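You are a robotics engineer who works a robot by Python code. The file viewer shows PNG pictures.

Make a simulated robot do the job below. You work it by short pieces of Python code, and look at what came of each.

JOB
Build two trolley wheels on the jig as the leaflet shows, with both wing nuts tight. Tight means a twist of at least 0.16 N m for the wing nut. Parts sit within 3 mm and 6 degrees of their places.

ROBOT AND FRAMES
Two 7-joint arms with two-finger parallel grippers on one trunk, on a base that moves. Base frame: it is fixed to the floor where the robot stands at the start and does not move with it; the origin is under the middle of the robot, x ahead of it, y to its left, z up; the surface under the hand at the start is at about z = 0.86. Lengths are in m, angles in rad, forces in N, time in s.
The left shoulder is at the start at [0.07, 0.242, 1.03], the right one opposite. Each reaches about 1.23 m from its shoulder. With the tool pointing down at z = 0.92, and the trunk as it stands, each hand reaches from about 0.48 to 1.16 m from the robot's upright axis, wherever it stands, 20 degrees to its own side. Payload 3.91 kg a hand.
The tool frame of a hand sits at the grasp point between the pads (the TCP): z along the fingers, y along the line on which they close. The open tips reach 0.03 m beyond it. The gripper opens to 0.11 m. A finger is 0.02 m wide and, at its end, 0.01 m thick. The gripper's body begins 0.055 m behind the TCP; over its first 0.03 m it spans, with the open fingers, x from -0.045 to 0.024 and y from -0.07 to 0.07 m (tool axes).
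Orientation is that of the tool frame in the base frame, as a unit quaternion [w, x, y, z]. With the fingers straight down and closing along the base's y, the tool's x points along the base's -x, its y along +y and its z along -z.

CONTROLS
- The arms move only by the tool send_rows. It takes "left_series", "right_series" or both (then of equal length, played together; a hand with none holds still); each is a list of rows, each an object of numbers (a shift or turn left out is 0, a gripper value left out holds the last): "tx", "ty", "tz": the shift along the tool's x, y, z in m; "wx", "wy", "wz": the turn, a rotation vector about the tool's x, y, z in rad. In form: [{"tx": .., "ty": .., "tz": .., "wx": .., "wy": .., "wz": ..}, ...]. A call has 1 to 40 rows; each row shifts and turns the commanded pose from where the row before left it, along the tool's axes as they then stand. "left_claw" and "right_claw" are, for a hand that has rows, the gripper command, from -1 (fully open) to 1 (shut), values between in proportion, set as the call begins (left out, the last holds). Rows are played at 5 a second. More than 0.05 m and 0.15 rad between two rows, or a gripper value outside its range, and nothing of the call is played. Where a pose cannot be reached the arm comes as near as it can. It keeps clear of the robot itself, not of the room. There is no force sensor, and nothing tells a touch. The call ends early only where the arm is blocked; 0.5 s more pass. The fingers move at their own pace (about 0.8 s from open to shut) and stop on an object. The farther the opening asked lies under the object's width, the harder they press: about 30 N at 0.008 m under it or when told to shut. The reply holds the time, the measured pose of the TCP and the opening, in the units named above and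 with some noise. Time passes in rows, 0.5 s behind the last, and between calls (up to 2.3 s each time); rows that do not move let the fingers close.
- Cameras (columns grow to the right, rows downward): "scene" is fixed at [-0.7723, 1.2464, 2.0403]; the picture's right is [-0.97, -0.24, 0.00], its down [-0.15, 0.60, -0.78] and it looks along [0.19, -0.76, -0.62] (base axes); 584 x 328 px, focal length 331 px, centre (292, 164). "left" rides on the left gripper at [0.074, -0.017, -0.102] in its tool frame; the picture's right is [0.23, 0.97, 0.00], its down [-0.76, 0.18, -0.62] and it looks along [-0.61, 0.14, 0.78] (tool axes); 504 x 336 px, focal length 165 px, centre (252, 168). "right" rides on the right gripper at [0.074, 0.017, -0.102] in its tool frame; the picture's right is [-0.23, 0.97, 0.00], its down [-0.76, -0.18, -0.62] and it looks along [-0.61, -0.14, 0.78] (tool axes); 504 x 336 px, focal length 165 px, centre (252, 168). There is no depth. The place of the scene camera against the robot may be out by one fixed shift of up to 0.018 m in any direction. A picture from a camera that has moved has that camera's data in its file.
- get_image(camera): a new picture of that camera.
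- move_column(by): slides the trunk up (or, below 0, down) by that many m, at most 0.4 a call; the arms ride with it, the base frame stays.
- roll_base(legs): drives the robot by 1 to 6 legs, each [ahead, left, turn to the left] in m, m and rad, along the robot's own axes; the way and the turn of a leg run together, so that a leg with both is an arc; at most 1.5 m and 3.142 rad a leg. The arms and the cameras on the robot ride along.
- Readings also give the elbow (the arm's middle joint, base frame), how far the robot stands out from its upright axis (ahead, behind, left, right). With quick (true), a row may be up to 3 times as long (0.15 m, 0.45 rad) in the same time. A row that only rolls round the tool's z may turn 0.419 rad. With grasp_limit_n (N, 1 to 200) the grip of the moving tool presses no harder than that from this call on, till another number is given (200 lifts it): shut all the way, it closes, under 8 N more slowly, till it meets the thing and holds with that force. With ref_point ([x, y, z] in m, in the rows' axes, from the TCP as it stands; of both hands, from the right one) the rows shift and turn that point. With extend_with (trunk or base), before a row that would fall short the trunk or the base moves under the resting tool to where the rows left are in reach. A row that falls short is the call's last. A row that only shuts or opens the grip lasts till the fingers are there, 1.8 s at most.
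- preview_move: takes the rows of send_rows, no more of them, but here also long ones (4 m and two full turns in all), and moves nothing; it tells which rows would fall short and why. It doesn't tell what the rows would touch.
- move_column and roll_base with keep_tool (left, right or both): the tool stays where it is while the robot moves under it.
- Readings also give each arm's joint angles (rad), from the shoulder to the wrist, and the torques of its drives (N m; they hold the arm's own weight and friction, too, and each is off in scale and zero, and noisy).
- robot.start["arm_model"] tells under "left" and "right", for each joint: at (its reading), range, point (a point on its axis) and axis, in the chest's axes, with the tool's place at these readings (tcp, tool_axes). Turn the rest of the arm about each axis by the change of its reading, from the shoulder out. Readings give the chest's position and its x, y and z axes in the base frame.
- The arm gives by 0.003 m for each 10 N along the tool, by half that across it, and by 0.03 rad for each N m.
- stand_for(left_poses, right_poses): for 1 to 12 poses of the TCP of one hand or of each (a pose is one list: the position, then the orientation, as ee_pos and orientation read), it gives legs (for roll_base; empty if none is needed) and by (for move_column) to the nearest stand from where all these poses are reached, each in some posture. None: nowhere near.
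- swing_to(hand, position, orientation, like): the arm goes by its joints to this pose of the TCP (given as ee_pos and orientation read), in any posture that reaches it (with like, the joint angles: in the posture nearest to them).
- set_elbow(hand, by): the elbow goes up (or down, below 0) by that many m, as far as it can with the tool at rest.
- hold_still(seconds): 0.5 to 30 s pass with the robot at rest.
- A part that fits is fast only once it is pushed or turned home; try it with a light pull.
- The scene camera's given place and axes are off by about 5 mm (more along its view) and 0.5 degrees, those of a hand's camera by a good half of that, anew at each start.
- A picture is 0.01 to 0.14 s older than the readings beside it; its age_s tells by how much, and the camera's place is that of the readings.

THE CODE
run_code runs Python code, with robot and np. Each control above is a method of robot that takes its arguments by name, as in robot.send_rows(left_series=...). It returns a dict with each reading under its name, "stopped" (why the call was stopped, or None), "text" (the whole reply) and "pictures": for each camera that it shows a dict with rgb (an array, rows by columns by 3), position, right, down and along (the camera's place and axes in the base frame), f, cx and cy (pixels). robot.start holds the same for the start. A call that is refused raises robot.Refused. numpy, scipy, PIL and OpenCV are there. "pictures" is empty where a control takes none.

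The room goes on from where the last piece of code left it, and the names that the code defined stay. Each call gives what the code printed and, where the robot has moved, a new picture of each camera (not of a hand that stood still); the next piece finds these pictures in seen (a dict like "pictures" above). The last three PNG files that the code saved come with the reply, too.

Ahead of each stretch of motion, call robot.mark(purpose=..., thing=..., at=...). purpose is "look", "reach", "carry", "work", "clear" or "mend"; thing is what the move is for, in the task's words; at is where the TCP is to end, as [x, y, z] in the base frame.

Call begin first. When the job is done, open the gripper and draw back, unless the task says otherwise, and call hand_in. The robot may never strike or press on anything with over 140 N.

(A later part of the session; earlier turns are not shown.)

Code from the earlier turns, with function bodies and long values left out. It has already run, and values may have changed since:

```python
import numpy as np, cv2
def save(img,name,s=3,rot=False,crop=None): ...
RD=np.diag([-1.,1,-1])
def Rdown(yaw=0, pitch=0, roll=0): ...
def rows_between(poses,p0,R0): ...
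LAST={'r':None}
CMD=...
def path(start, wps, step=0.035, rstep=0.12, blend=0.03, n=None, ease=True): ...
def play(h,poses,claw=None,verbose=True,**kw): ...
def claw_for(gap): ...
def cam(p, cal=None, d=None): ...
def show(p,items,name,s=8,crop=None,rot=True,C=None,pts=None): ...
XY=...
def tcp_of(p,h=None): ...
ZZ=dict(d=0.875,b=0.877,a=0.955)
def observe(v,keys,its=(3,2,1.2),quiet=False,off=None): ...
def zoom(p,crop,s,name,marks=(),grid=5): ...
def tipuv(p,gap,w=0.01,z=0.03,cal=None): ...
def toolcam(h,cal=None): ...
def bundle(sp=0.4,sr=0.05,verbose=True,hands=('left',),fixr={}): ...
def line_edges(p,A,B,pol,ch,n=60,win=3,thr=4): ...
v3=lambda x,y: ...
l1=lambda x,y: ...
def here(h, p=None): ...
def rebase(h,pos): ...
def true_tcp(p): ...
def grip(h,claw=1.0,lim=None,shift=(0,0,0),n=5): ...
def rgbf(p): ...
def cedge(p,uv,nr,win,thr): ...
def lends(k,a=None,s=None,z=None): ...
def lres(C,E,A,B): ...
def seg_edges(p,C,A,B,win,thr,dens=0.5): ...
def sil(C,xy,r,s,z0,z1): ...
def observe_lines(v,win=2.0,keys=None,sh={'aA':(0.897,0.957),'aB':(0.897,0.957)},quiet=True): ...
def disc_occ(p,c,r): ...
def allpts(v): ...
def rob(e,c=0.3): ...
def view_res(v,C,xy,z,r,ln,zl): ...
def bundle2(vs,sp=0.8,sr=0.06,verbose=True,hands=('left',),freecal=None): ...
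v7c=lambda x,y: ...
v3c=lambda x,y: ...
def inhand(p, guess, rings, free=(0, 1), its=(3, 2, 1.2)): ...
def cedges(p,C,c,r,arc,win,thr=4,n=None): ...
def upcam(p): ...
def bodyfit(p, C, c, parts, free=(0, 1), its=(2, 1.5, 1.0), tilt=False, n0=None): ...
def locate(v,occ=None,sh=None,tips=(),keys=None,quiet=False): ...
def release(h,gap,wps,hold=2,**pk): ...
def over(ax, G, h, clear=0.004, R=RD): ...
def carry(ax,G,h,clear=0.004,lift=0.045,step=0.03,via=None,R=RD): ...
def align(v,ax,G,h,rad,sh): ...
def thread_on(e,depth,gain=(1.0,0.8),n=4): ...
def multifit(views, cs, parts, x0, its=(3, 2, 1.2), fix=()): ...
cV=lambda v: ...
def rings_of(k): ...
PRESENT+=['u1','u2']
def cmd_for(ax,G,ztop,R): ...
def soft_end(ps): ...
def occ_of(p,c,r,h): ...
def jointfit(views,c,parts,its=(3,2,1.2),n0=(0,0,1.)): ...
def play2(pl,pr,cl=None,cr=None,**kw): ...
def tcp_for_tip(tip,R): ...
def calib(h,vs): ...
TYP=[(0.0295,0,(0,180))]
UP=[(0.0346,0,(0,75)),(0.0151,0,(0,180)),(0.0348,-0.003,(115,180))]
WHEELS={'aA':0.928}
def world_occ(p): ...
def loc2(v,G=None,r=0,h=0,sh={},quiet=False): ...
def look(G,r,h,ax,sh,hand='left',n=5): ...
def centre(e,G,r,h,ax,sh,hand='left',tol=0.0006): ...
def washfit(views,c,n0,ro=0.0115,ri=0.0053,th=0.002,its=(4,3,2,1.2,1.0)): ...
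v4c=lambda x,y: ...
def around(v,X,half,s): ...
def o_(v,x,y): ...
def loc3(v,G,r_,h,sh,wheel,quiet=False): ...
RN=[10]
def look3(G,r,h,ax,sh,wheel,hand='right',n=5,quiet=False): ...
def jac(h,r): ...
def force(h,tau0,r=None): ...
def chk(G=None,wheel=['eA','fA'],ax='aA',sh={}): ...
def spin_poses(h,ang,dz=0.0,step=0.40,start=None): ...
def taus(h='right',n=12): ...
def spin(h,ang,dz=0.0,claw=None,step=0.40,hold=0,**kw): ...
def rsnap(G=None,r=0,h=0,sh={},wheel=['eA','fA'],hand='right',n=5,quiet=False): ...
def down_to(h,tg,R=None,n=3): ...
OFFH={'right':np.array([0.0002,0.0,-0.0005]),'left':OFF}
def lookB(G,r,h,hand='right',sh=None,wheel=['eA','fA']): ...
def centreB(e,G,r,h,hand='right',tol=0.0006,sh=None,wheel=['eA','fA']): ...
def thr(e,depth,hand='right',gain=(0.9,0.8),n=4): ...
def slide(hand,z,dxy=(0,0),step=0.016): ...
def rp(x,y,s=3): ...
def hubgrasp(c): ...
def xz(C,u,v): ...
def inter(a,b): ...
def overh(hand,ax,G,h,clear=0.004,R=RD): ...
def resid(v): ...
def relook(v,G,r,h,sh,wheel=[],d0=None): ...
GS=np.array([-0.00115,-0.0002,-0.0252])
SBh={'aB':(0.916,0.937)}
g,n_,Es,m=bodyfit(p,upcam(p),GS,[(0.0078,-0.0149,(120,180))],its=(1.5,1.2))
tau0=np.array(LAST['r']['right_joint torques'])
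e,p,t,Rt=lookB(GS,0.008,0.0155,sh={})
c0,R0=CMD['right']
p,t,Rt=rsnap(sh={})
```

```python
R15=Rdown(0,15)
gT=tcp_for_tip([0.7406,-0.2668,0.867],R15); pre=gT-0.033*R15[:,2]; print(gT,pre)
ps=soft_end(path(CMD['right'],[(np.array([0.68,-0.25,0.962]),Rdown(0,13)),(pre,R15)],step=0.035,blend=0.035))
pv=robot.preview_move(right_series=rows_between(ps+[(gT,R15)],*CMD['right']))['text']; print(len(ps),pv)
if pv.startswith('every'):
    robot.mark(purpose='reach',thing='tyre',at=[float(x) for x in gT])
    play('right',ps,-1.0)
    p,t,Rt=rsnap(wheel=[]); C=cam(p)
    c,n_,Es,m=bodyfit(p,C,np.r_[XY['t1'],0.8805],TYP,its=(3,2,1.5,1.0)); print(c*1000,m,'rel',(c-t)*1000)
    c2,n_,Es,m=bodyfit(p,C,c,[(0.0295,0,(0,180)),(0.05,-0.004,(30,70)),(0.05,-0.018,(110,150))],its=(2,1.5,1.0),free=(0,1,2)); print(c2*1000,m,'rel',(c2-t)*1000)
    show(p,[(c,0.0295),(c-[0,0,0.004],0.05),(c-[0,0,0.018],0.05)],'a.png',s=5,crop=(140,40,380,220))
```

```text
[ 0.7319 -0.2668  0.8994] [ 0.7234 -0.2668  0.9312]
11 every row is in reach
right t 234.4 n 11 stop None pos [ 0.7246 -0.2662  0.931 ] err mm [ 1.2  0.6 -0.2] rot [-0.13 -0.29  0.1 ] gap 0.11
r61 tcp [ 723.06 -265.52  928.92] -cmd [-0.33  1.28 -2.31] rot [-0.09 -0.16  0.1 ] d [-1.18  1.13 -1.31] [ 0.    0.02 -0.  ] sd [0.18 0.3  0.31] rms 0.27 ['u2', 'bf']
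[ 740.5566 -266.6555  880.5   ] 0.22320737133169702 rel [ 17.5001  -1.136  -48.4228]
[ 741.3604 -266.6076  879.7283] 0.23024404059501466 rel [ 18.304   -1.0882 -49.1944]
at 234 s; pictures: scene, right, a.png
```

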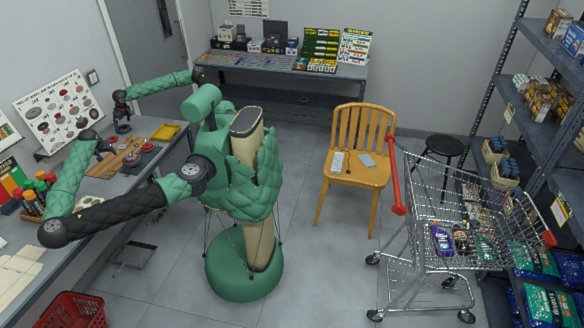

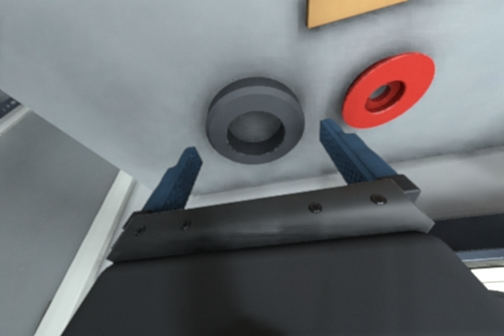

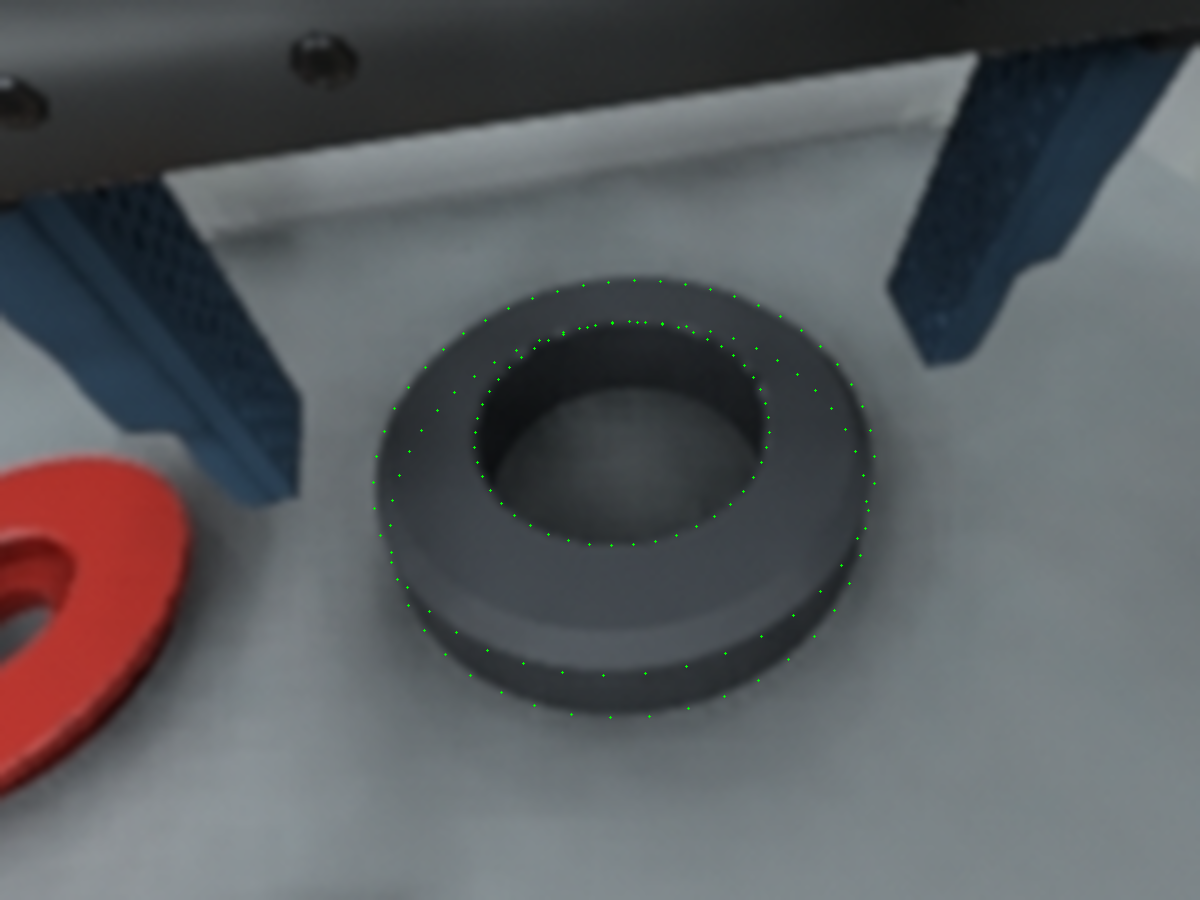

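```python
c0,R0=CMD['right']; tg=c0+[0.0095,-0.0011,-0.0297]
play('right',[(c0+(tg-c0)*np.array([f,min(1,2*f),f]),R15) for f in (0.3,0.65,0.9,1.0)])
grip('right',1.0,25,n=3)
p,t,Rt=rsnap(np.array([0.002,0,-0.021]),0.051,0.023,wheel=[]); C=cam(p)
c,n_,Es,m=bodyfit(p,C,np.r_[XY['t1'],0.8805],TYP,its=(3,2,1.5,1.0)); print(c*1000,m,'rel',(c-t)*1000,LAST['r']['right_joint torques'])
GT=RD@Rt.T@(c-t)
show(p,[(c,0.0295),(c-[0,0,0.004],0.05),(c-[0,0,0.018],0.05)],'a.png',s=5,crop=(140,50,380,230))
```

```text
right t 235.5 n 4 stop None pos [ 0.7357 -0.2695  0.9018] err mm [ 2.8 -1.6  0.3] rot [-0.13 -0.29  0.1 ] gap 0.11
right t 236.7 n 3 stop None pos [ 0.7349 -0.2685  0.8996] err mm [ 2.  -0.6 -1.9] rot [-0.01 -0.17  0.11] gap 0.0991
r62 tcp [ 733.94 -266.76  899.04] -cmd [ 1.06  1.14 -2.49] rot [-0.01 -0.02  0.07] d [-1.08 -0.17 -2.12] [-0.03  0.02  0.01] sd [0.34 0.38 0.36] rms 0.26 ['u2']
[ 740.9416 -266.8756  880.5   ] 0.22969586127746883 rel [  6.9967  -0.1183 -18.5394] [31.51, -9.28, 11.55, -7.96, -0.46, -1.0, -0.05]
at 237 s; pictures: scene, right, a.png
```

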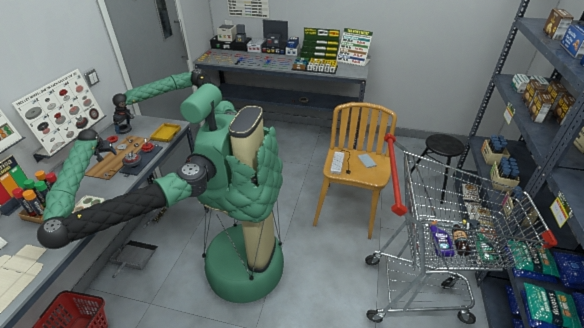

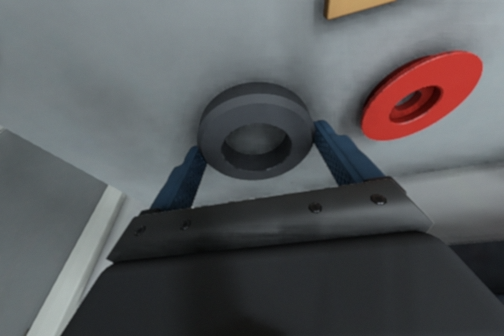

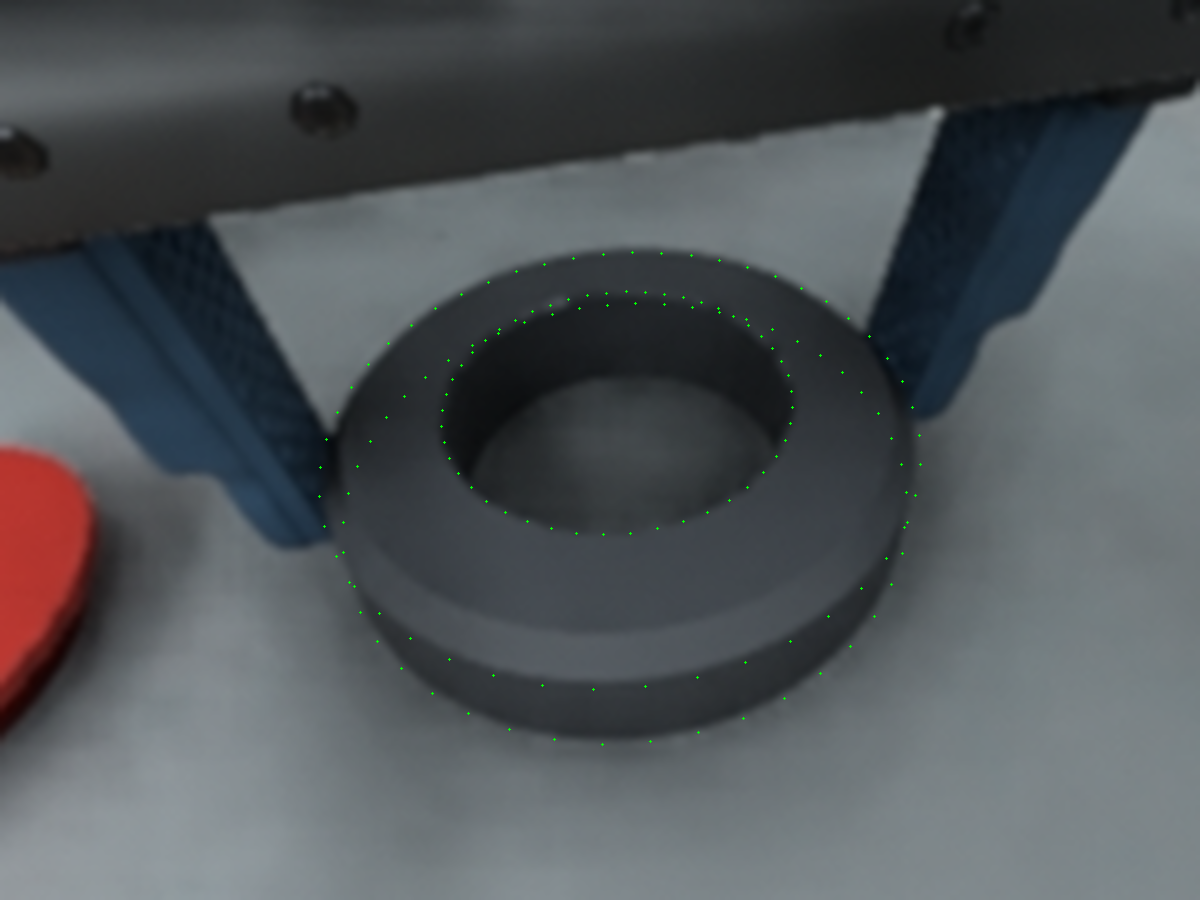

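```python
GT=RD@Rt.T@np.array([0.0073,-0.0001,-0.0188]); hT=0.022
OFFH['right']=np.array([0.001,0.0005,-0.001])
top=overh('right','aB',GT,hT,0.012,R15); low=top.copy(); low[2]-=0.9624+0.012-0.9175; print(top,low)
c0=CMD['right'][0]
wps=[(c0+[-0.012,0,0.04],R15),(np.array([0.62,-0.21,0.99]),R15),(top+[0.07,-0.04,0.004],R15),(top+[0,0,0.004],R15),(low,R15)]
ps=soft_end(path(CMD['right'],wps,step=0.03,blend=0.018))
print([ (q[0]*1000).round().tolist() for q in ps[-8:]])
pv=robot.preview_move(right_series=rows_between(ps+[(low-[0,0,0.018],R15)],*CMD['right']))['text']; print(len(ps),pv)
if pv.startswith('every'):
    robot.mark(purpose='carry',thing='tyre',at=[0.432,-0.0864,0.943])
    play('right',ps)
    e,p,t,Rt=lookB(GT,0.051,hT,sh={},wheel=[]); C=cam(p); resid('r%d'%(RN[0]-1))
    c,n_,Es,m=bodyfit(p,C,t+Rt@RD@GT,TYP,its=(2,1.5,1.0),free=(0,1,2),tilt=True); print(c*1000,np.degrees(n_[:2]),m,'rel',(c-t)*1000)
    c,n_,Es,m=bodyfit(p,C,t+Rt@RD@GT,TYP,its=(2,1.5,1.0)); print(c*1000,m,'rel',(c-t)*1000)
    show(p,[(c,0.0295),(np.r_[XY['aB'],0.913],0.028),(np.r_[XY['aB'],0.921],0.0078),(np.r_[XY['aB'],ZZ['a']],0.0044)],'a.png',s=7,crop=(180,70,335,200))
```

```text
[ 0.4311 -0.0868  1.0162] [ 0.4311 -0.0868  0.9593]
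[[513.0, -135.0, 1017.0], [489.0, -120.0, 1020.0], [464.0, -106.0, 1020.0], [440.0, -92.0, 1019.0], [431.0, -87.0, 1001.0], [431.0, -87.0, 972.0], [431.0, -87.0, 962.0], [431.0, -87.0, 959.0]]
18 every row is in reach
right t 241.4 n 18 stop None pos [ 0.4339 -0.0882  0.9572] err mm [ 2.8 -1.4 -2.1] rot [-0.01 -0.17  0.11] gap 0.0991
r63 tcp [432.86 -87.65 958.48] -cmd [ 1.75 -0.86 -0.78] rot [-0.02 -0.07  0.11] d [-1.96 -0.71  0.42] [-0.01  0.04  0.  ] sd [0.17 0.3  0.39] rms 0.34 ['d4', 'pr', 'bl', 'br', 'pn']
r63 hole-axle [  0.78  -1.35 -44.67] [24.69, -7.77, 8.58, -10.65, -0.38, -0.95, -0.21]
r63 {'d4': [(17, 0.04, 0.14), (16, -0.16, 0.11)], 'pr': (13, -0.1, 0.23), 'bl': (28, 0.04, 0.12), 'br': (11, -0.01, 0.12), 'pn': (79, 0.0, 0.15)}
[440.5764 -87.7002 938.9301] [ 1.5319 -0.4069] 0.18186656911705104 rel [  7.7193  -0.0471 -19.5511]
[440.5587 -87.7279 939.6885] 0.20167222681988775 rel [  7.7016  -0.0748 -18.7927]
at 241 s; pictures: scene, right, a.png
```

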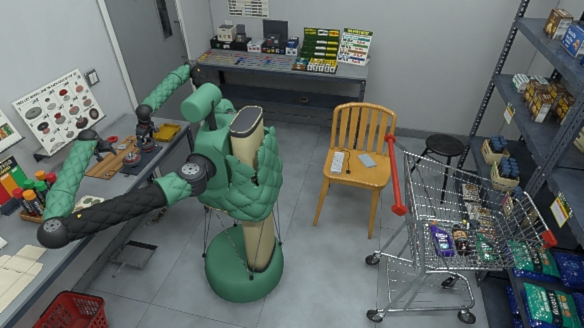

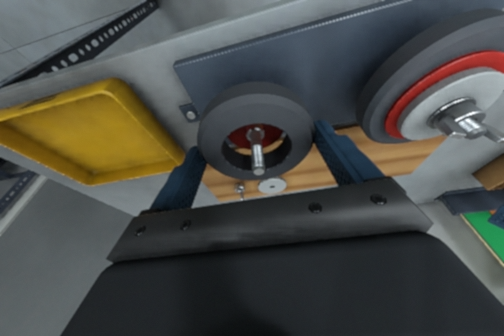

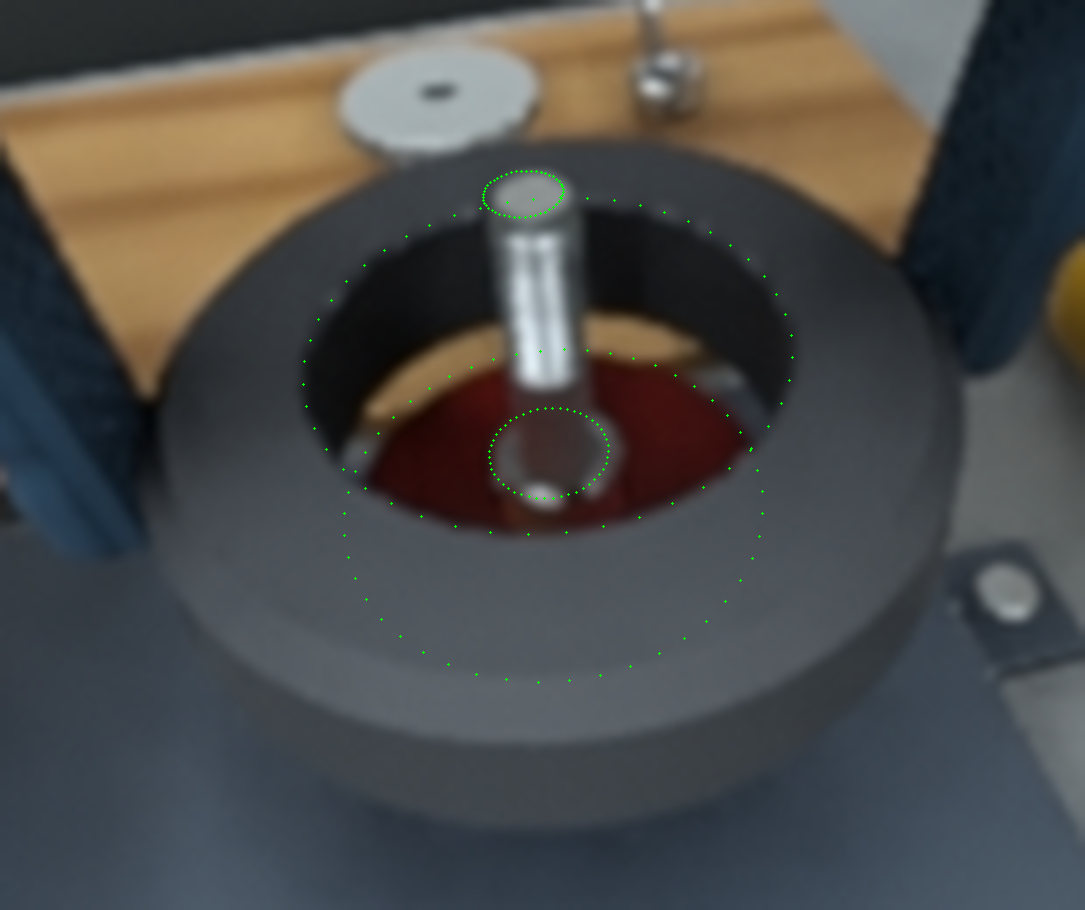

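```python
tau0=np.array(LAST['r']['right_joint torques']); c0,R0=CMD['right']
play('right',[(c0+[-0.0012,0,-z],R15) for z in (0.002,0.006,0.011,0.0148)])
e,p,t,Rt=lookB(GT,0.051,hT,sh={},wheel=[]); C=cam(p); print(force('right',tau0))
c,n_,Es,m=bodyfit(p,C,t+Rt@RD@GT,TYP,its=(2,1.5,1.0),free=(0,1,2),tilt=True); print(c*1000,np.degrees(n_[:2]),m,'rel',(c-t)*1000)
c,n_,Es,m=bodyfit(p,C,t+Rt@RD@GT,TYP,its=(2,1.5,1.0)); print(c*1000,m,'rel',(c-t)*1000)
show(p,[(c,0.0295),(np.r_[XY['aB'],0.913],0.028),(np.r_[XY['aB'],0.921],0.0078),(np.r_[XY['aB'],ZZ['a']],0.0044)],'a.png',s=7,crop=(180,70,335,200))
```

```text
right t 242.7 n 4 stop None pos [ 0.4315 -0.0882  0.9439] err mm [ 1.6 -1.4 -0.6] rot [-0.01 -0.17  0.11] gap 0.0991
r64 tcp [430.56 -87.57 943.76] -cmd [ 0.66 -0.78 -0.71] rot [-0.06 -0.06 -0.  ] d [-1.9   0.07  0.21] [ 0.02  0.   -0.01] sd [0.17 0.37 0.37] rms 0.24 ['pr', 'bl', 'pn']
r64 hole-axle [ -1.52  -1.3  -59.4 ] [24.1, -9.0, 9.68, -11.1, -0.4, -0.99, -0.04]
[-0.2022 -0.8028 -0.2787]
[438.0267 -87.5585 924.5383] [ 1.5529 -0.6986] 0.10927364725935843 rel [  7.4635   0.0126 -19.2169]
[438.2133 -87.6332 924.9605] 0.16607827813103665 rel [  7.65    -0.0621 -18.7947]
at 243 s; pictures: scene, right, a.png
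```

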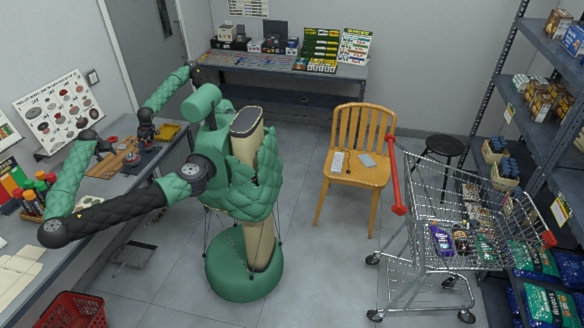

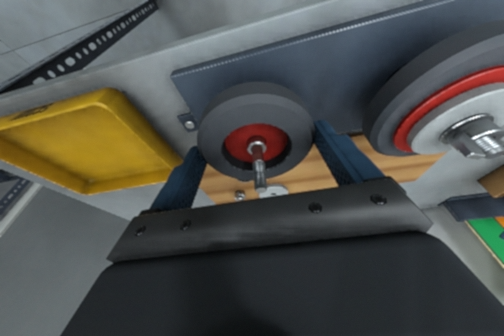

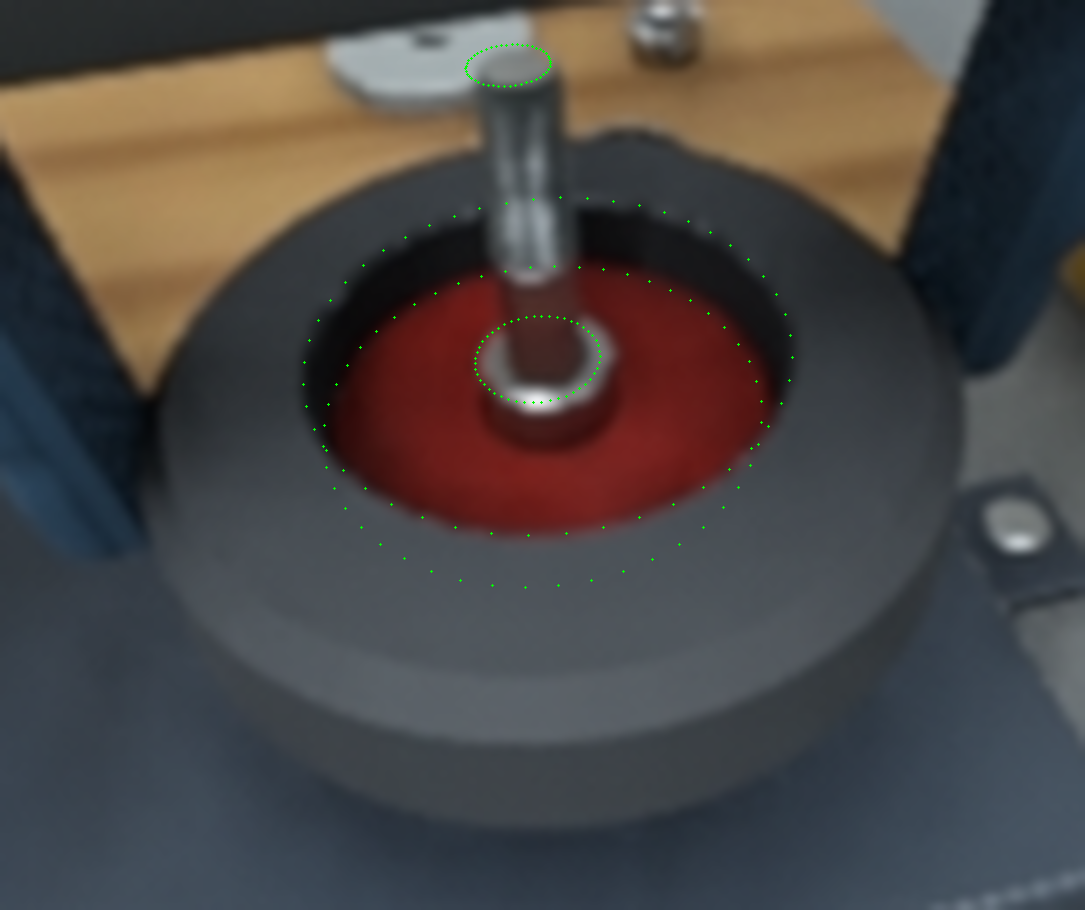

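```python
robot.mark(purpose='clear',thing='tyre',at=[0.50,-0.10,0.985])
c0,R0=CMD['right']; c1=c0+[0.0006,0.0002,-0.0007]
ps=[(c1,R15)]*3+path((c1,R15),[(c1+[0,0,0.032],R15),(np.array([0.50,-0.099,0.988]),R15)],step=0.027,blend=0.018)
play('right',ps,-1.0)
p,t,Rt=rsnap(sh={},wheel=[]); C=cam(p)
c,n_,Es,m=bodyfit(p,C,np.r_[XY['aB'],0.924],[(0.0295,0,(0,180)),(0.05,-0.004,(0,60))],its=(2,1.5,1.0),free=(0,1,2),tilt=True); print(c*1000,np.degrees(n_[:2]),m)
c,n_,Es,m=bodyfit(p,C,np.r_[XY['aB'],0.924],TYP,its=(2,1.5,1.0)); print(c*1000,m); cT=c.copy()
show(p,[(c,0.0295),(np.r_[XY['aB'],0.921],0.0078),(np.r_[XY['aB'],ZZ['a']],0.0044)],'a.png',s=6,crop=(180,0,350,150))
WHEELS['aB']=0.924
gU=tcp_for_tip([*XY['u2'],0.8726-0.0043],R15); pre=gU-0.024*R15[:,2]; print(gU)
robot.mark(purpose='reach',thing='upper hub half',at=[float(x) for x in gU])
play('right',soft_end(path(CMD['right'],[(np.array([0.685,-0.14,0.95]),R15),(pre,R15)],step=0.035,blend=0.03)),claw_for(0.083))
p,t,Rt=rsnap(wheel=[]); C=cam(p)
c,n_,Es,m=bodyfit(p,C,np.r_[XY['u2'],ZZ['u']],UP,its=(3,2,1.5,1.0)); print(c*1000,m,'rel',(c-t)*1000)
c2,n_,Es,m=bodyfit(p,C,c,UP,its=(2,1.5,1.0),free=(0,1,2)); print(c2*1000,m,'rel',(c2-t)*1000)
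show(p,[(c2,0.0346),(c2,0.0151)],'b.png',s=5,crop=(140,40,380,220))
```

```text
right t 245.0 n 8 stop None pos [ 0.5006 -0.0997  0.9874] err mm [ 0.6 -0.7 -0.6] rot [-0.13 -0.06  0.1 ] gap 0.1101
r65 tcp [499.35 -99.15 987.55] -cmd [-0.65 -0.15 -0.45] rot [-0.19  0.07  0.15] d [-1.18 -0.34 -1.12] [0.01 0.01 0.08] sd [0.19 0.27 0.28] rms 0.36 ['d4', 'b3', 'u2', 'pf', 'pr', 'bf', 'bl', 'br']
[438.5217 -87.5292 921.5642] [-2.7829 -0.0719] 0.09843023140445924
[437.8497 -87.2688 924.    ] 0.16597737569269802
[ 0.7247 -0.1464  0.9007]
right t 247.2 n 9 stop None pos [ 0.7208 -0.1475  0.922 ] err mm [ 2.3 -1.1 -1.8] rot [ 0.  -0.4  0. ] gap 0.0829
r66 tcp [ 718.75 -146.86  922.  ] -cmd [ 0.3  -0.44 -1.84] rot [-0.08 -0.13  0.06] d [-1.83 -0.26 -0.17] [-0.01  0.17  0.  ] sd [0.26 0.24 0.3 ] rms 0.28 ['u2', 'bf', 'br']
[ 733.2281 -146.5136  872.6453] 0.14624113065629052 rel [ 14.4752   0.3476 -49.3556]
[ 733.8738 -146.554   871.9767] 0.11880096135387677 rel [ 15.121    0.3072 -50.0241]
at 247 s; pictures: scene, right, a.png, b.png
```

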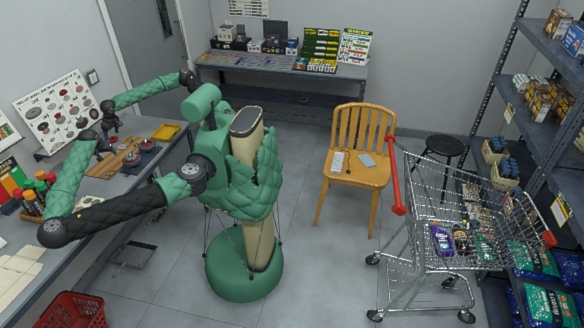

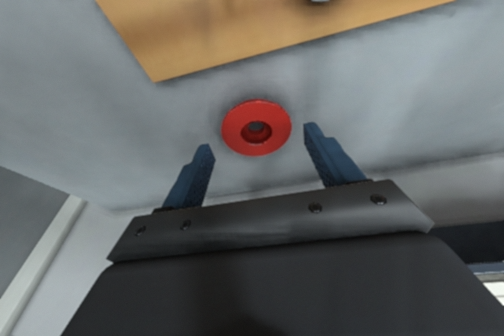

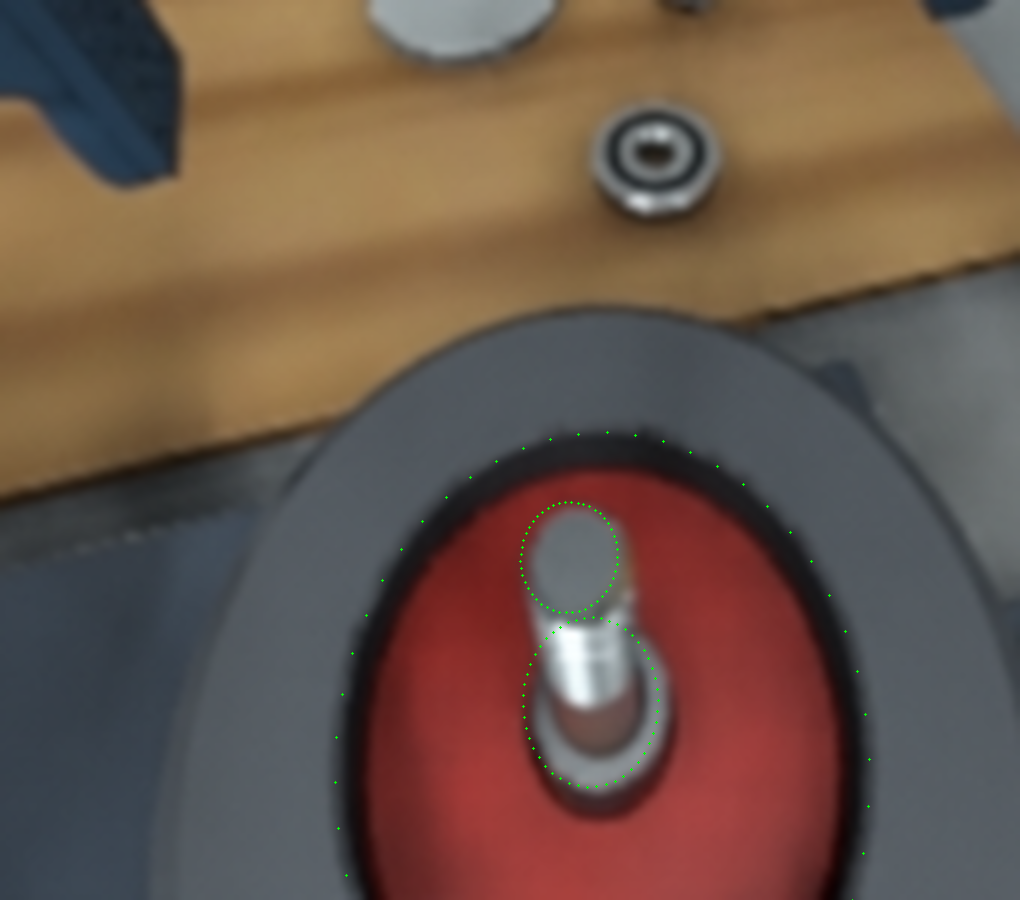

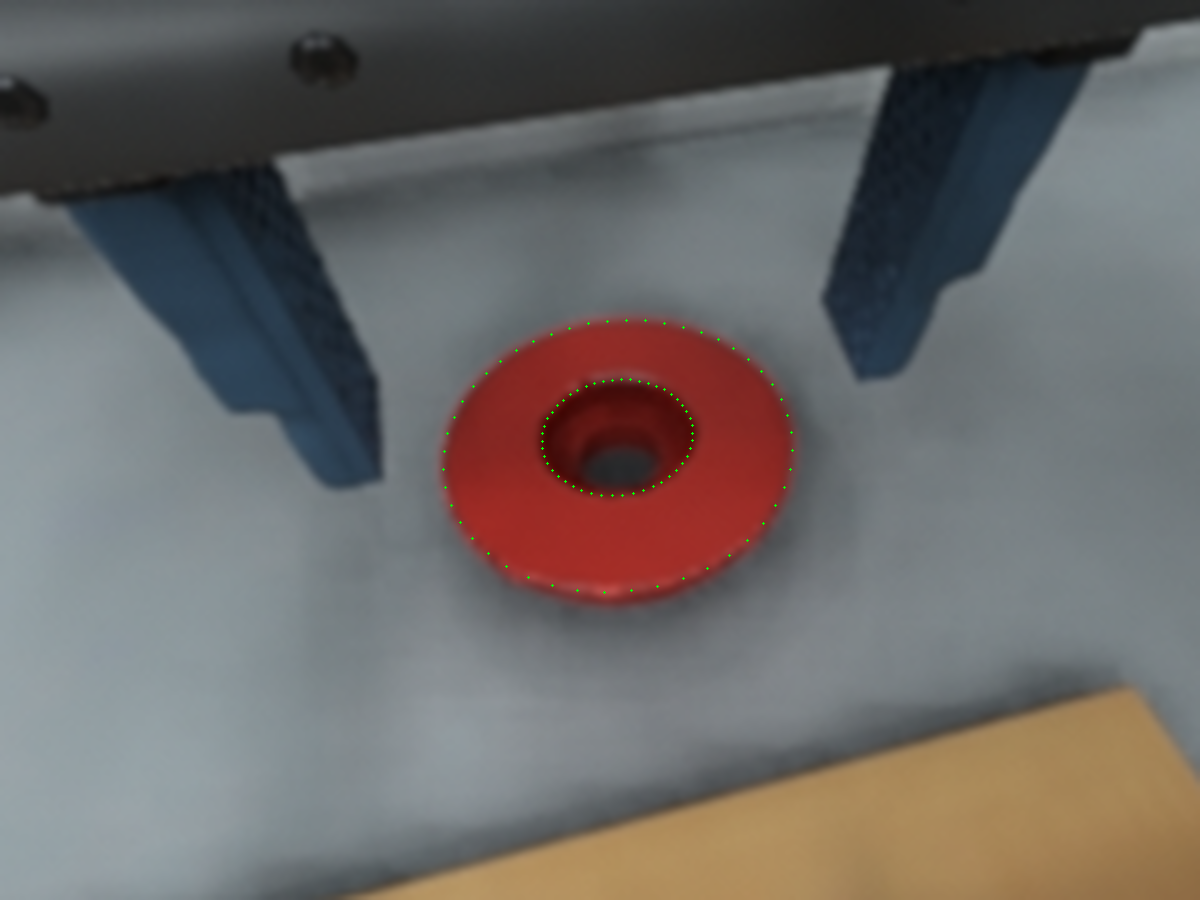

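```python
c0,R0=CMD['right']; tg=c0+[0.0052,0.0003,-0.0214]
play('right',[(c0+(tg-c0)*f,R15) for f in (0.45,0.85,1.0)])
grip('right',1.0,20,n=3)
PRESENT.remove('u2')
p,t,Rt=rsnap(np.array([0.001,0,-0.029]),0.035,0.0152,wheel=[]); C=cam(p)
c,n_,Es,m=bodyfit(p,C,t+[0.009,0,-0.0283],UP,its=(3,2,1.5,1.0)); c,n_,Es,m=bodyfit(p,C,c,UP,its=(2,1.5,1.0),free=(0,1,2)); print(c*1000,m,'rel',(c-t)*1000,LAST['r']['right_joint torques'])
c2,n2,Es,m=bodyfit(p,C,c,UP,its=(1.5,1.0),free=(0,1,2),tilt=True); print((c2-t)*1000,np.degrees(n2[:2]),m)
GU=RD@Rt.T@(c-t)
show(p,[(c,0.0346),(c,0.0151)],'a.png',s=6,crop=(165,70,345,210))
```

```text
right t 248.0 n 3 stop None pos [ 0.7266 -0.147   0.9034] err mm [ 2.9 -0.9  1. ] rot [ 0.  -0.4  0. ] gap 0.0829
right t 249.4 n 3 stop None pos [ 0.7268 -0.1468  0.9032] err mm [ 3.1 -0.7  0.8] rot [-0.26 -0.29  0.2 ] gap 0.0682
r67 tcp [ 727.39 -144.97  903.44] -cmd [3.73 1.15 1.  ] rot [-0.35 -0.14  0.05] d [-0.    0.84 -0.54] [0.01 0.   0.  ] sd [1.   0.78 1.04] rms 0.23 ['br']
[ 737.0406 -145.4074  873.6457] 0.11524861453830154 rel [  9.6544  -0.4417 -29.7906] [34.0, -5.67, 11.83, -7.31, -0.38, -1.0, -0.09]
[  9.8703  -0.4709 -30.0893] [-0.3076  0.1185] 0.11389064653360889
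at 249 s; pictures: scene, right, a.png
```

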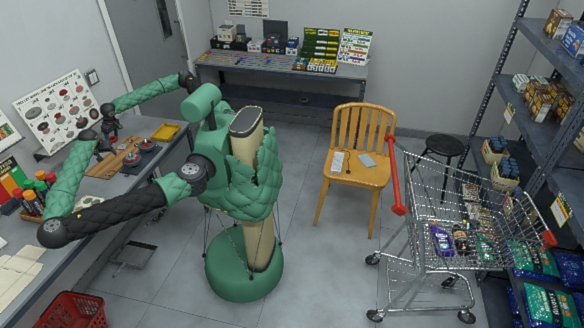

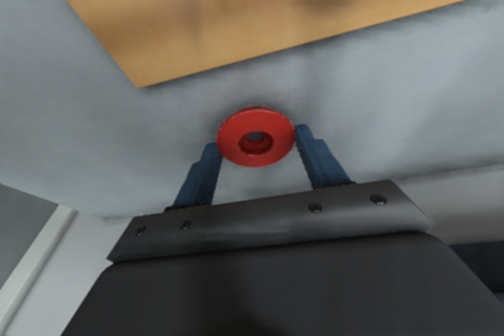

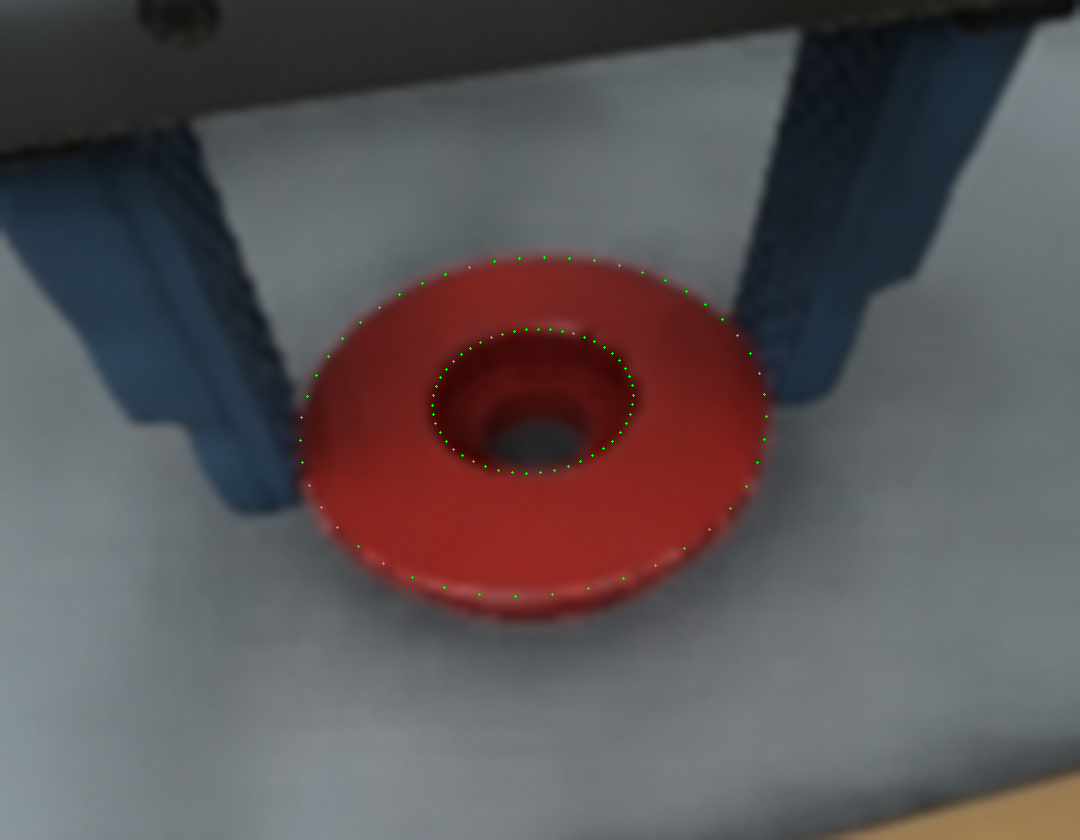

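```python
robot.mark(purpose='carry',thing='upper hub half',at=[0.43,-0.087,0.961])
c0=CMD['right'][0]
play('right',[(c0+[-0.001,0,0.004],R15),(c0+[-0.004,0,0.014],R15)])
p,t,Rt=rsnap(GU,0.035,0.0152,wheel=[]); C=cam(p)
c2,n2,Es,m=bodyfit(p,C,t+Rt@RD@GU,UP,its=(2,1.5,1.0),free=(0,1,2),tilt=True); print((c2-t)*1000,np.degrees(n2[:2]),m)
if np.linalg.norm(c2-t-[0.0098,-0.0005,-0.03])<0.0015 and abs(n2[:2]).max()<0.04:
    GU=RD@Rt.T@np.array([0.0094,-0.0004,-0.0294])
    tg=overh('right','aB',GU,0.0152,0.005,R15)+[0,-0.0005,0]; print(tg)
    c0=CMD['right'][0]
    ps=soft_end(path(CMD['right'],[(c0+[-0.03,0.004,0.04],R15),(tg+[0.09,-0.02,0.006],R15),(tg+[0.022,-0.005,0.01],R15),(tg,R15)],step=0.03,blend=0.025))
    play('right',ps)
    e,p,t,Rt=lookB(GU,0.035,0.0152,sh={},wheel=['eA','fA']); C=cam(p); resid('r%d'%(RN[0]-1))
    c2,n2,Es,m=bodyfit(p,C,t+Rt@RD@GU,UP,its=(2,1.5,1.0),free=(0,1,2),tilt=True); print((c2-t)*1000,np.degrees(n2[:2]),m)
    show(p,[(c2,0.0346),(c2,0.0151),(np.r_[XY['aB'],ZZ['a']],0.0044),(cT,0.0295),(cT-[0,0,0.004],0.05)],'a.png',s=6,crop=(165,50,345,200))
```

```text
right t 250.2 n 2 stop None pos [ 0.7191 -0.1482  0.9167] err mm [-0.6 -2.1  0.3] rot [-0.37 -0.29  0.18] gap 0.0682
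r68 tcp [ 719.71 -145.86  917.79] -cmd [0.06 0.25 1.35] rot [-0.33 -0.16  0.03] d [-0.    0.33 -0.21] [0. 0. 0.] sd [1.   0.59 0.88] rms 0.14 ['br']
[  9.66    -0.3241 -29.8311] [-0.1085  0.1982] 0.12303209486547079
[ 0.4291 -0.0872  1.013 ]
right t 253.1 n 13 stop None pos [ 0.4317 -0.0886  1.0123] err mm [ 2.6 -1.4 -0.7] rot [ 0.13 -0.29 -0.1 ] gap 0.0682
r69 tcp [ 430.95  -87.55 1011.72] -cmd [ 1.86 -0.39 -1.27] rot [-0.14 -0.08 -0.  ] d [-1.44  1.63 -1.27] [-0.13  0.06 -0.08] sd [0.23 0.26 0.24] rms 0.45 ['eA', 'fA', 'pf', 'pr', 'bf', 'bl', 'pn']
r69 hole-axle [ 0.9  -1.46  4.74] [23.02, -9.38, 7.69, -12.39, -0.29, -0.84, -0.09]
r69 {'eA': [(173, 0.17, 0.28)], 'fA': [(139, 0.29, 0.23)], 'pf': (14, 0.52, 0.22), 'pr': (15, -0.5, 0.27), 'bf': (47, -0.13, 0.23), 'bl': (37, 0.08, 0.16), 'pn': (66, 0.07, 0.08)}
[  8.9245  -0.2352 -29.2993] [ 0.0918 -0.0121] 0.1355984294305287
at 253 s; pictures: scene, right, a.png
```

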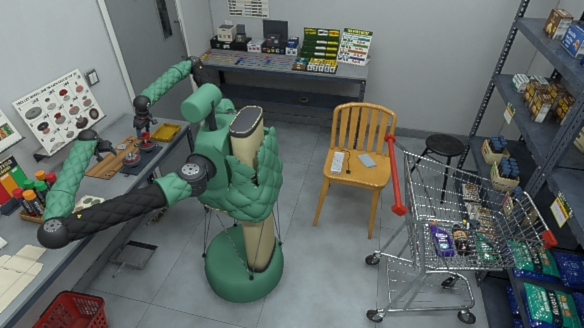

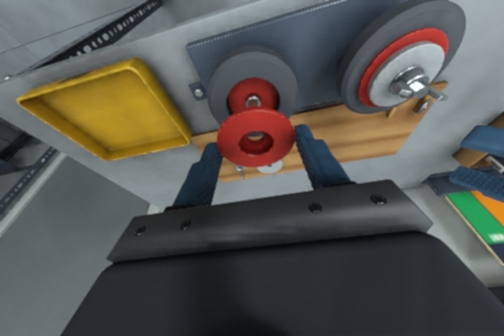

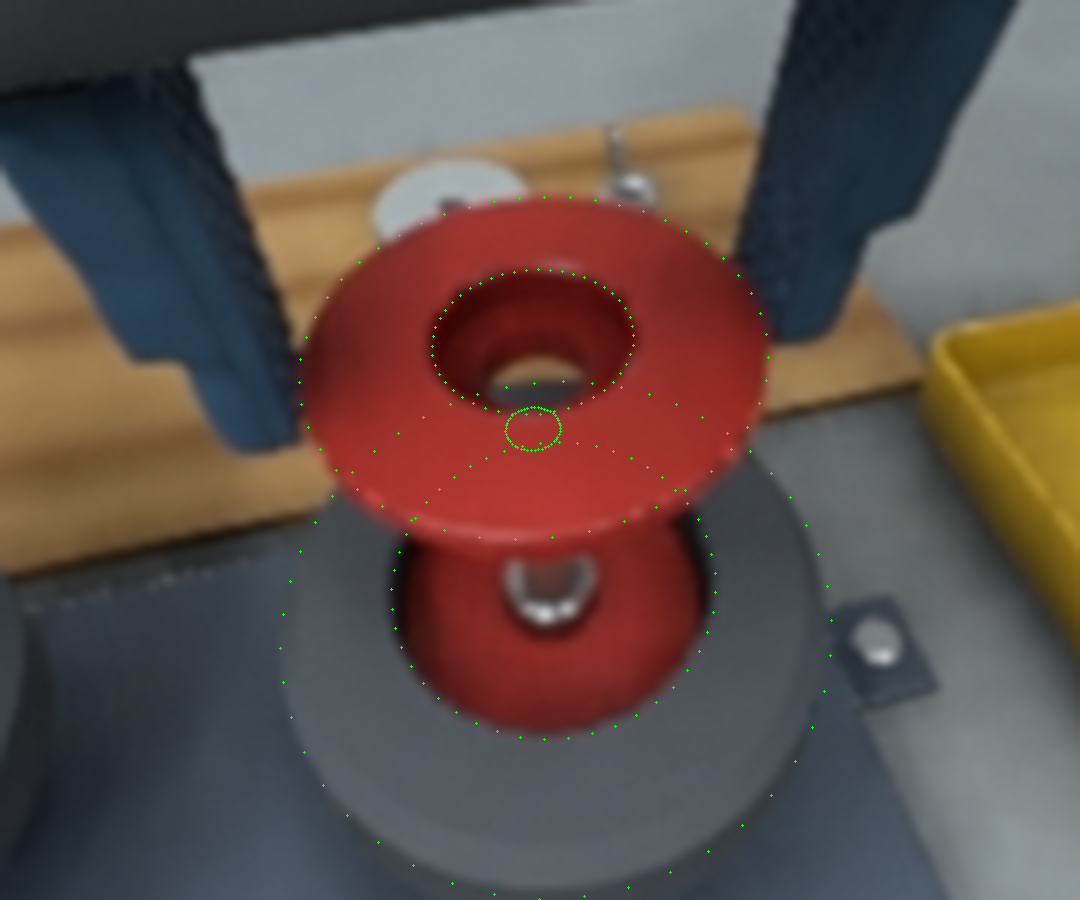

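```python
c0,R0=CMD['right']; c1=c0+[-0.0008,0.0006,-0.003]
play('right',[(c1,R15)]+soft_end(path((c1,R15),[(c0+[-0.0009,0.0007,-0.0412],R15)],step=0.013)))
e,p,t,Rt=lookB(GU,0.035,0.0152,sh={},wheel=['eA','fA']); C=cam(p); resid('r%d'%(RN[0]-1))
c2,n2,Es,m=bodyfit(p,C,t+Rt@RD@GU,UP,its=(2,1.5,1.0),free=(0,1)); print(c2*1000,(c2-t)*1000,m)
X=np.r_[XY['aB'],ZZ['a']]; ct,n_,Es,m=bodyfit(p,C,X,[(0.0042,0,(0,180))]); print('tip',ct*1000,m)
cy,n_,Es,m=bodyfit(p,C,np.r_[0.439,-0.087,0.924],[(0.0495,-0.018,(115,180)),(0.0495,-0.004,(70,95))],its=(2,1.5,1.0)); print('tyre',cy*1000,m)
show(p,[(c2,0.0346),(c2,0.0151),(X,0.0044),(cy-[0,0,0.018],0.0495),(cy-[0,0,0.004],0.0495)],'a.png',s=6,crop=(165,60,345,210))
```

```text
right t 254.6 n 6 stop None pos [ 0.429  -0.0898  0.9685] err mm [ 0.8 -3.3 -3.3] rot [ 0.13 -0.17 -0.1 ] gap 0.0682
r70 tcp [428.3  -87.33 970.27] -cmd [ 0.12 -0.87 -1.52] rot [-0.   -0.03 -0.03] d [-2.62  1.32 -0.81] [-0.   -0.02 -0.09] sd [0.13 0.21 0.17] rms 0.47 ['d4', 'eA', 'fA', 'pf', 'pr', 'bf', 'bl', 'pn']
r70 hole-axle [ -1.77  -1.17 -36.72] [24.74, -7.78, 7.82, -10.24, -0.52, -0.84, -0.23]
r70 {'d4': [(47, -0.03, 0.15), (16, -0.16, 0.14)], 'eA': [(192, 0.11, 0.27)], 'fA': [(120, 0.26, 0.29)], 'pf': (15, 0.72, 0.15), 'pr': (14, -0.53, 0.37), 'bf': (16, -0.2, 0.21), 'bl': (29, 0.17, 0.19), 'pn': (85, 0.05, 0.08)}
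[437.3308 -87.4554 940.8484] [  9.0316  -0.1262 -29.4228] 0.20149476611873926
tip [439.2285 -86.5078 962.3635] 0.1263024627244938
tyre [438.0866 -86.8751 924.    ] 0.11628272510974293
at 255 s; pictures: scene, right, a.png
```

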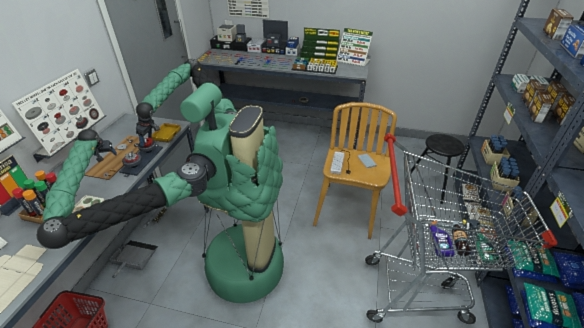

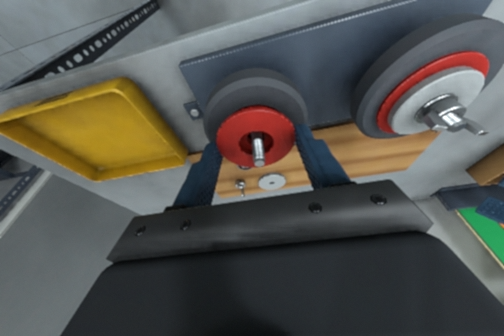

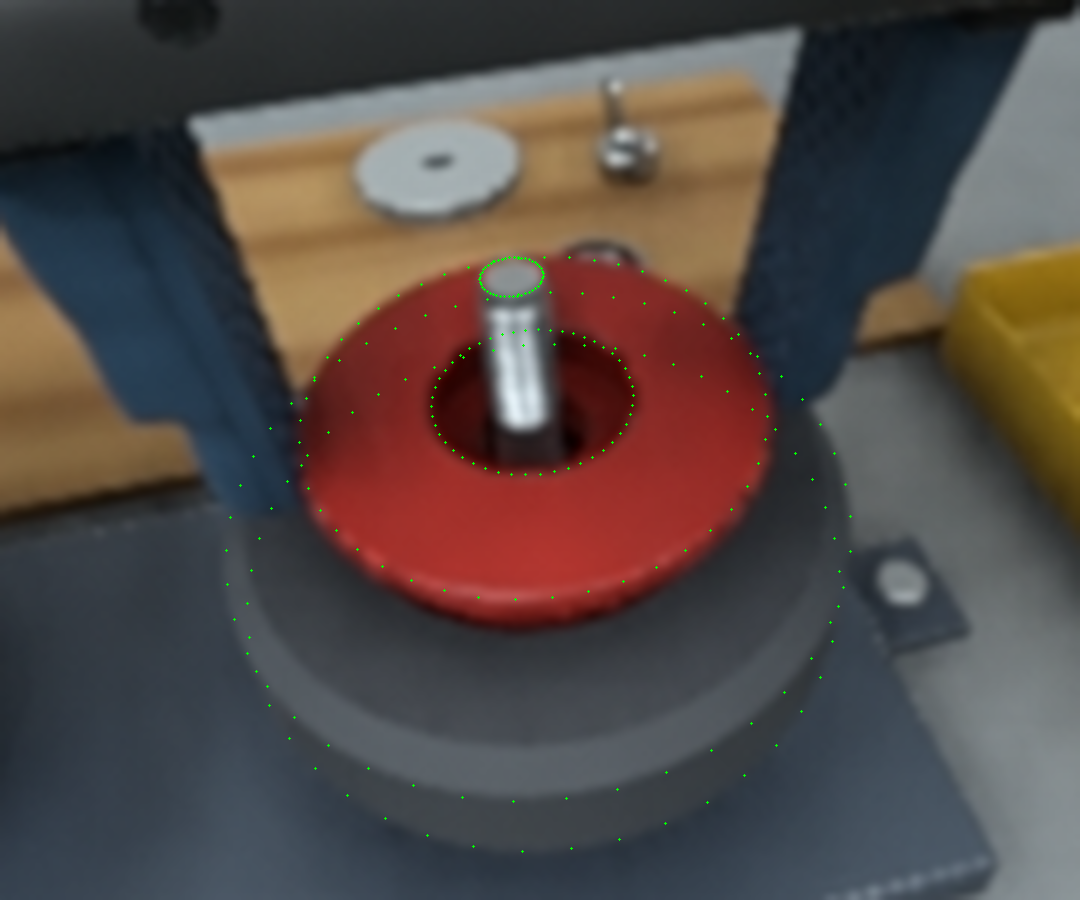

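```python
c0,R0=CMD['right']
play('right',[(c0+[0.0012,0.0005,-0.0004],R15)]*2)
def uB():
    e,p,t,Rt=lookB(GU,0.035,0.0152,sh={},wheel=['eA','fA']); C=cam(p)
    c2,n2,Es,m=bodyfit(p,C,t+Rt@RD@GU,UP,its=(2,1.5,1.0),free=(0,1)); print('hub',c2*1000,(c2-t)*1000,m)
    c3,n3,Es,m=bodyfit(p,C,t+Rt@RD@GU,UP,its=(2,1.5,1.0),free=(0,1,2),tilt=True); print('free',(c3-t)*1000,np.degrees(n3[:2]),m)
    X=np.r_[XY['aB'],ZZ['a']]; ct,n_,Es,m=bodyfit(p,C,X,[(0.0042,0,(0,180))]); print('tip',ct*1000,m)
    cy,n_,Es,m=bodyfit(p,C,np.r_[0.439,-0.087,0.924],[(0.0495,-0.018,(115,180)),(0.0495,-0.004,(70,95))],its=(2,1.5,1.0)); print('tyre',cy*1000,m)
    show(p,[(c2,0.0346),(c2,0.0151),(X,0.0044),(cy-[0,0,0.018],0.0495),(cy-[0,0,0.004],0.0495)],'a.png',s=6,crop=(165,60,345,210))
    return c2,t
c2,t=uB(); d=np.array([0.4388,-0.0869])-c2[:2]; print(d*1000)
if np.hypot(*d)<0.0008:
    tau0=np.array(LAST['r']['right_joint torques']); c0,R0=CMD['right']; dz=c2[2]-0.9315
    play('right',[(c0+[0.6*d[0],0.6*d[1],-dz*f],R15) for f in (0.2,0.5,0.8,1.0)])
    c2,t=uB(); print(force('right',tau0))
```

```text
right t 255.2 n 2 stop None pos [ 0.431  -0.0892  0.969 ] err mm [ 1.6 -3.2 -2.4] rot [ 0.13 -0.29 -0.1 ] gap 0.0682
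r71 tcp [429.75 -86.29 968.84] -cmd [ 0.37 -0.32 -2.55] rot [ 0.05 -0.07 -0.04] d [-1.62  1.9  -1.49] [-0.08  0.02 -0.08] sd [0.12 0.21 0.16] rms 0.47 ['d4', 'eA', 'fA', 'pf', 'pr', 'bf', 'bl', 'pn']
r71 hole-axle [ -0.29  -0.1  -38.14] [22.86, -8.21, 7.54, -12.21, -0.47, -1.01, -0.13]
hub [438.8561 -86.3276 939.4282] [  9.103   -0.0398 -29.4162] 0.16659539301628148
free [  8.2926   0.0399 -28.5808] [ 0.4272 -0.1533] 0.13842563078206177
tip [438.857  -86.3502 962.3635] 0.11057366122176386
tyre [438.0633 -86.6984 924.    ] 0.14062764138696615
[-0.0561 -0.5724]
right t 256.3 n 4 stop None pos [ 0.4306 -0.0871  0.9612] err mm [ 1.3 -0.8 -2.3] rot [ 0.13 -0.29 -0.1 ] gap 0.0673
r72 tcp [429.38 -86.07 961.67] -cmd [ 0.03  0.23 -1.8 ] rot [ 0.07 -0.09 -0.07] d [-1.12  1.54 -0.3 ] [-0.1   0.05 -0.08] sd [0.15 0.21 0.16] rms 0.5 ['d4', 'eA', 'fA', 'pf', 'pr', 'bl', 'pn']
r72 hole-axle [ -0.66   0.11 -45.31] [23.36, -8.69, 8.07, -10.58, -0.37, -0.99, -0.2]
hub [439.3181 -85.7082 932.2522] [  9.9423   0.3661 -29.4134] 0.2716486016351267
free [  7.9217   0.1421 -27.8764] [ 0.0392 -0.4258] 0.22779880974035915
tip [438.9096 -86.3237 962.3635] 0.11194581351430824
tyre [437.9213 -86.6671 924.    ] 0.09086542165461303
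[ 1.9512 -0.0276 -1.1532]
at 256 s; pictures: scene, right, a.png
```

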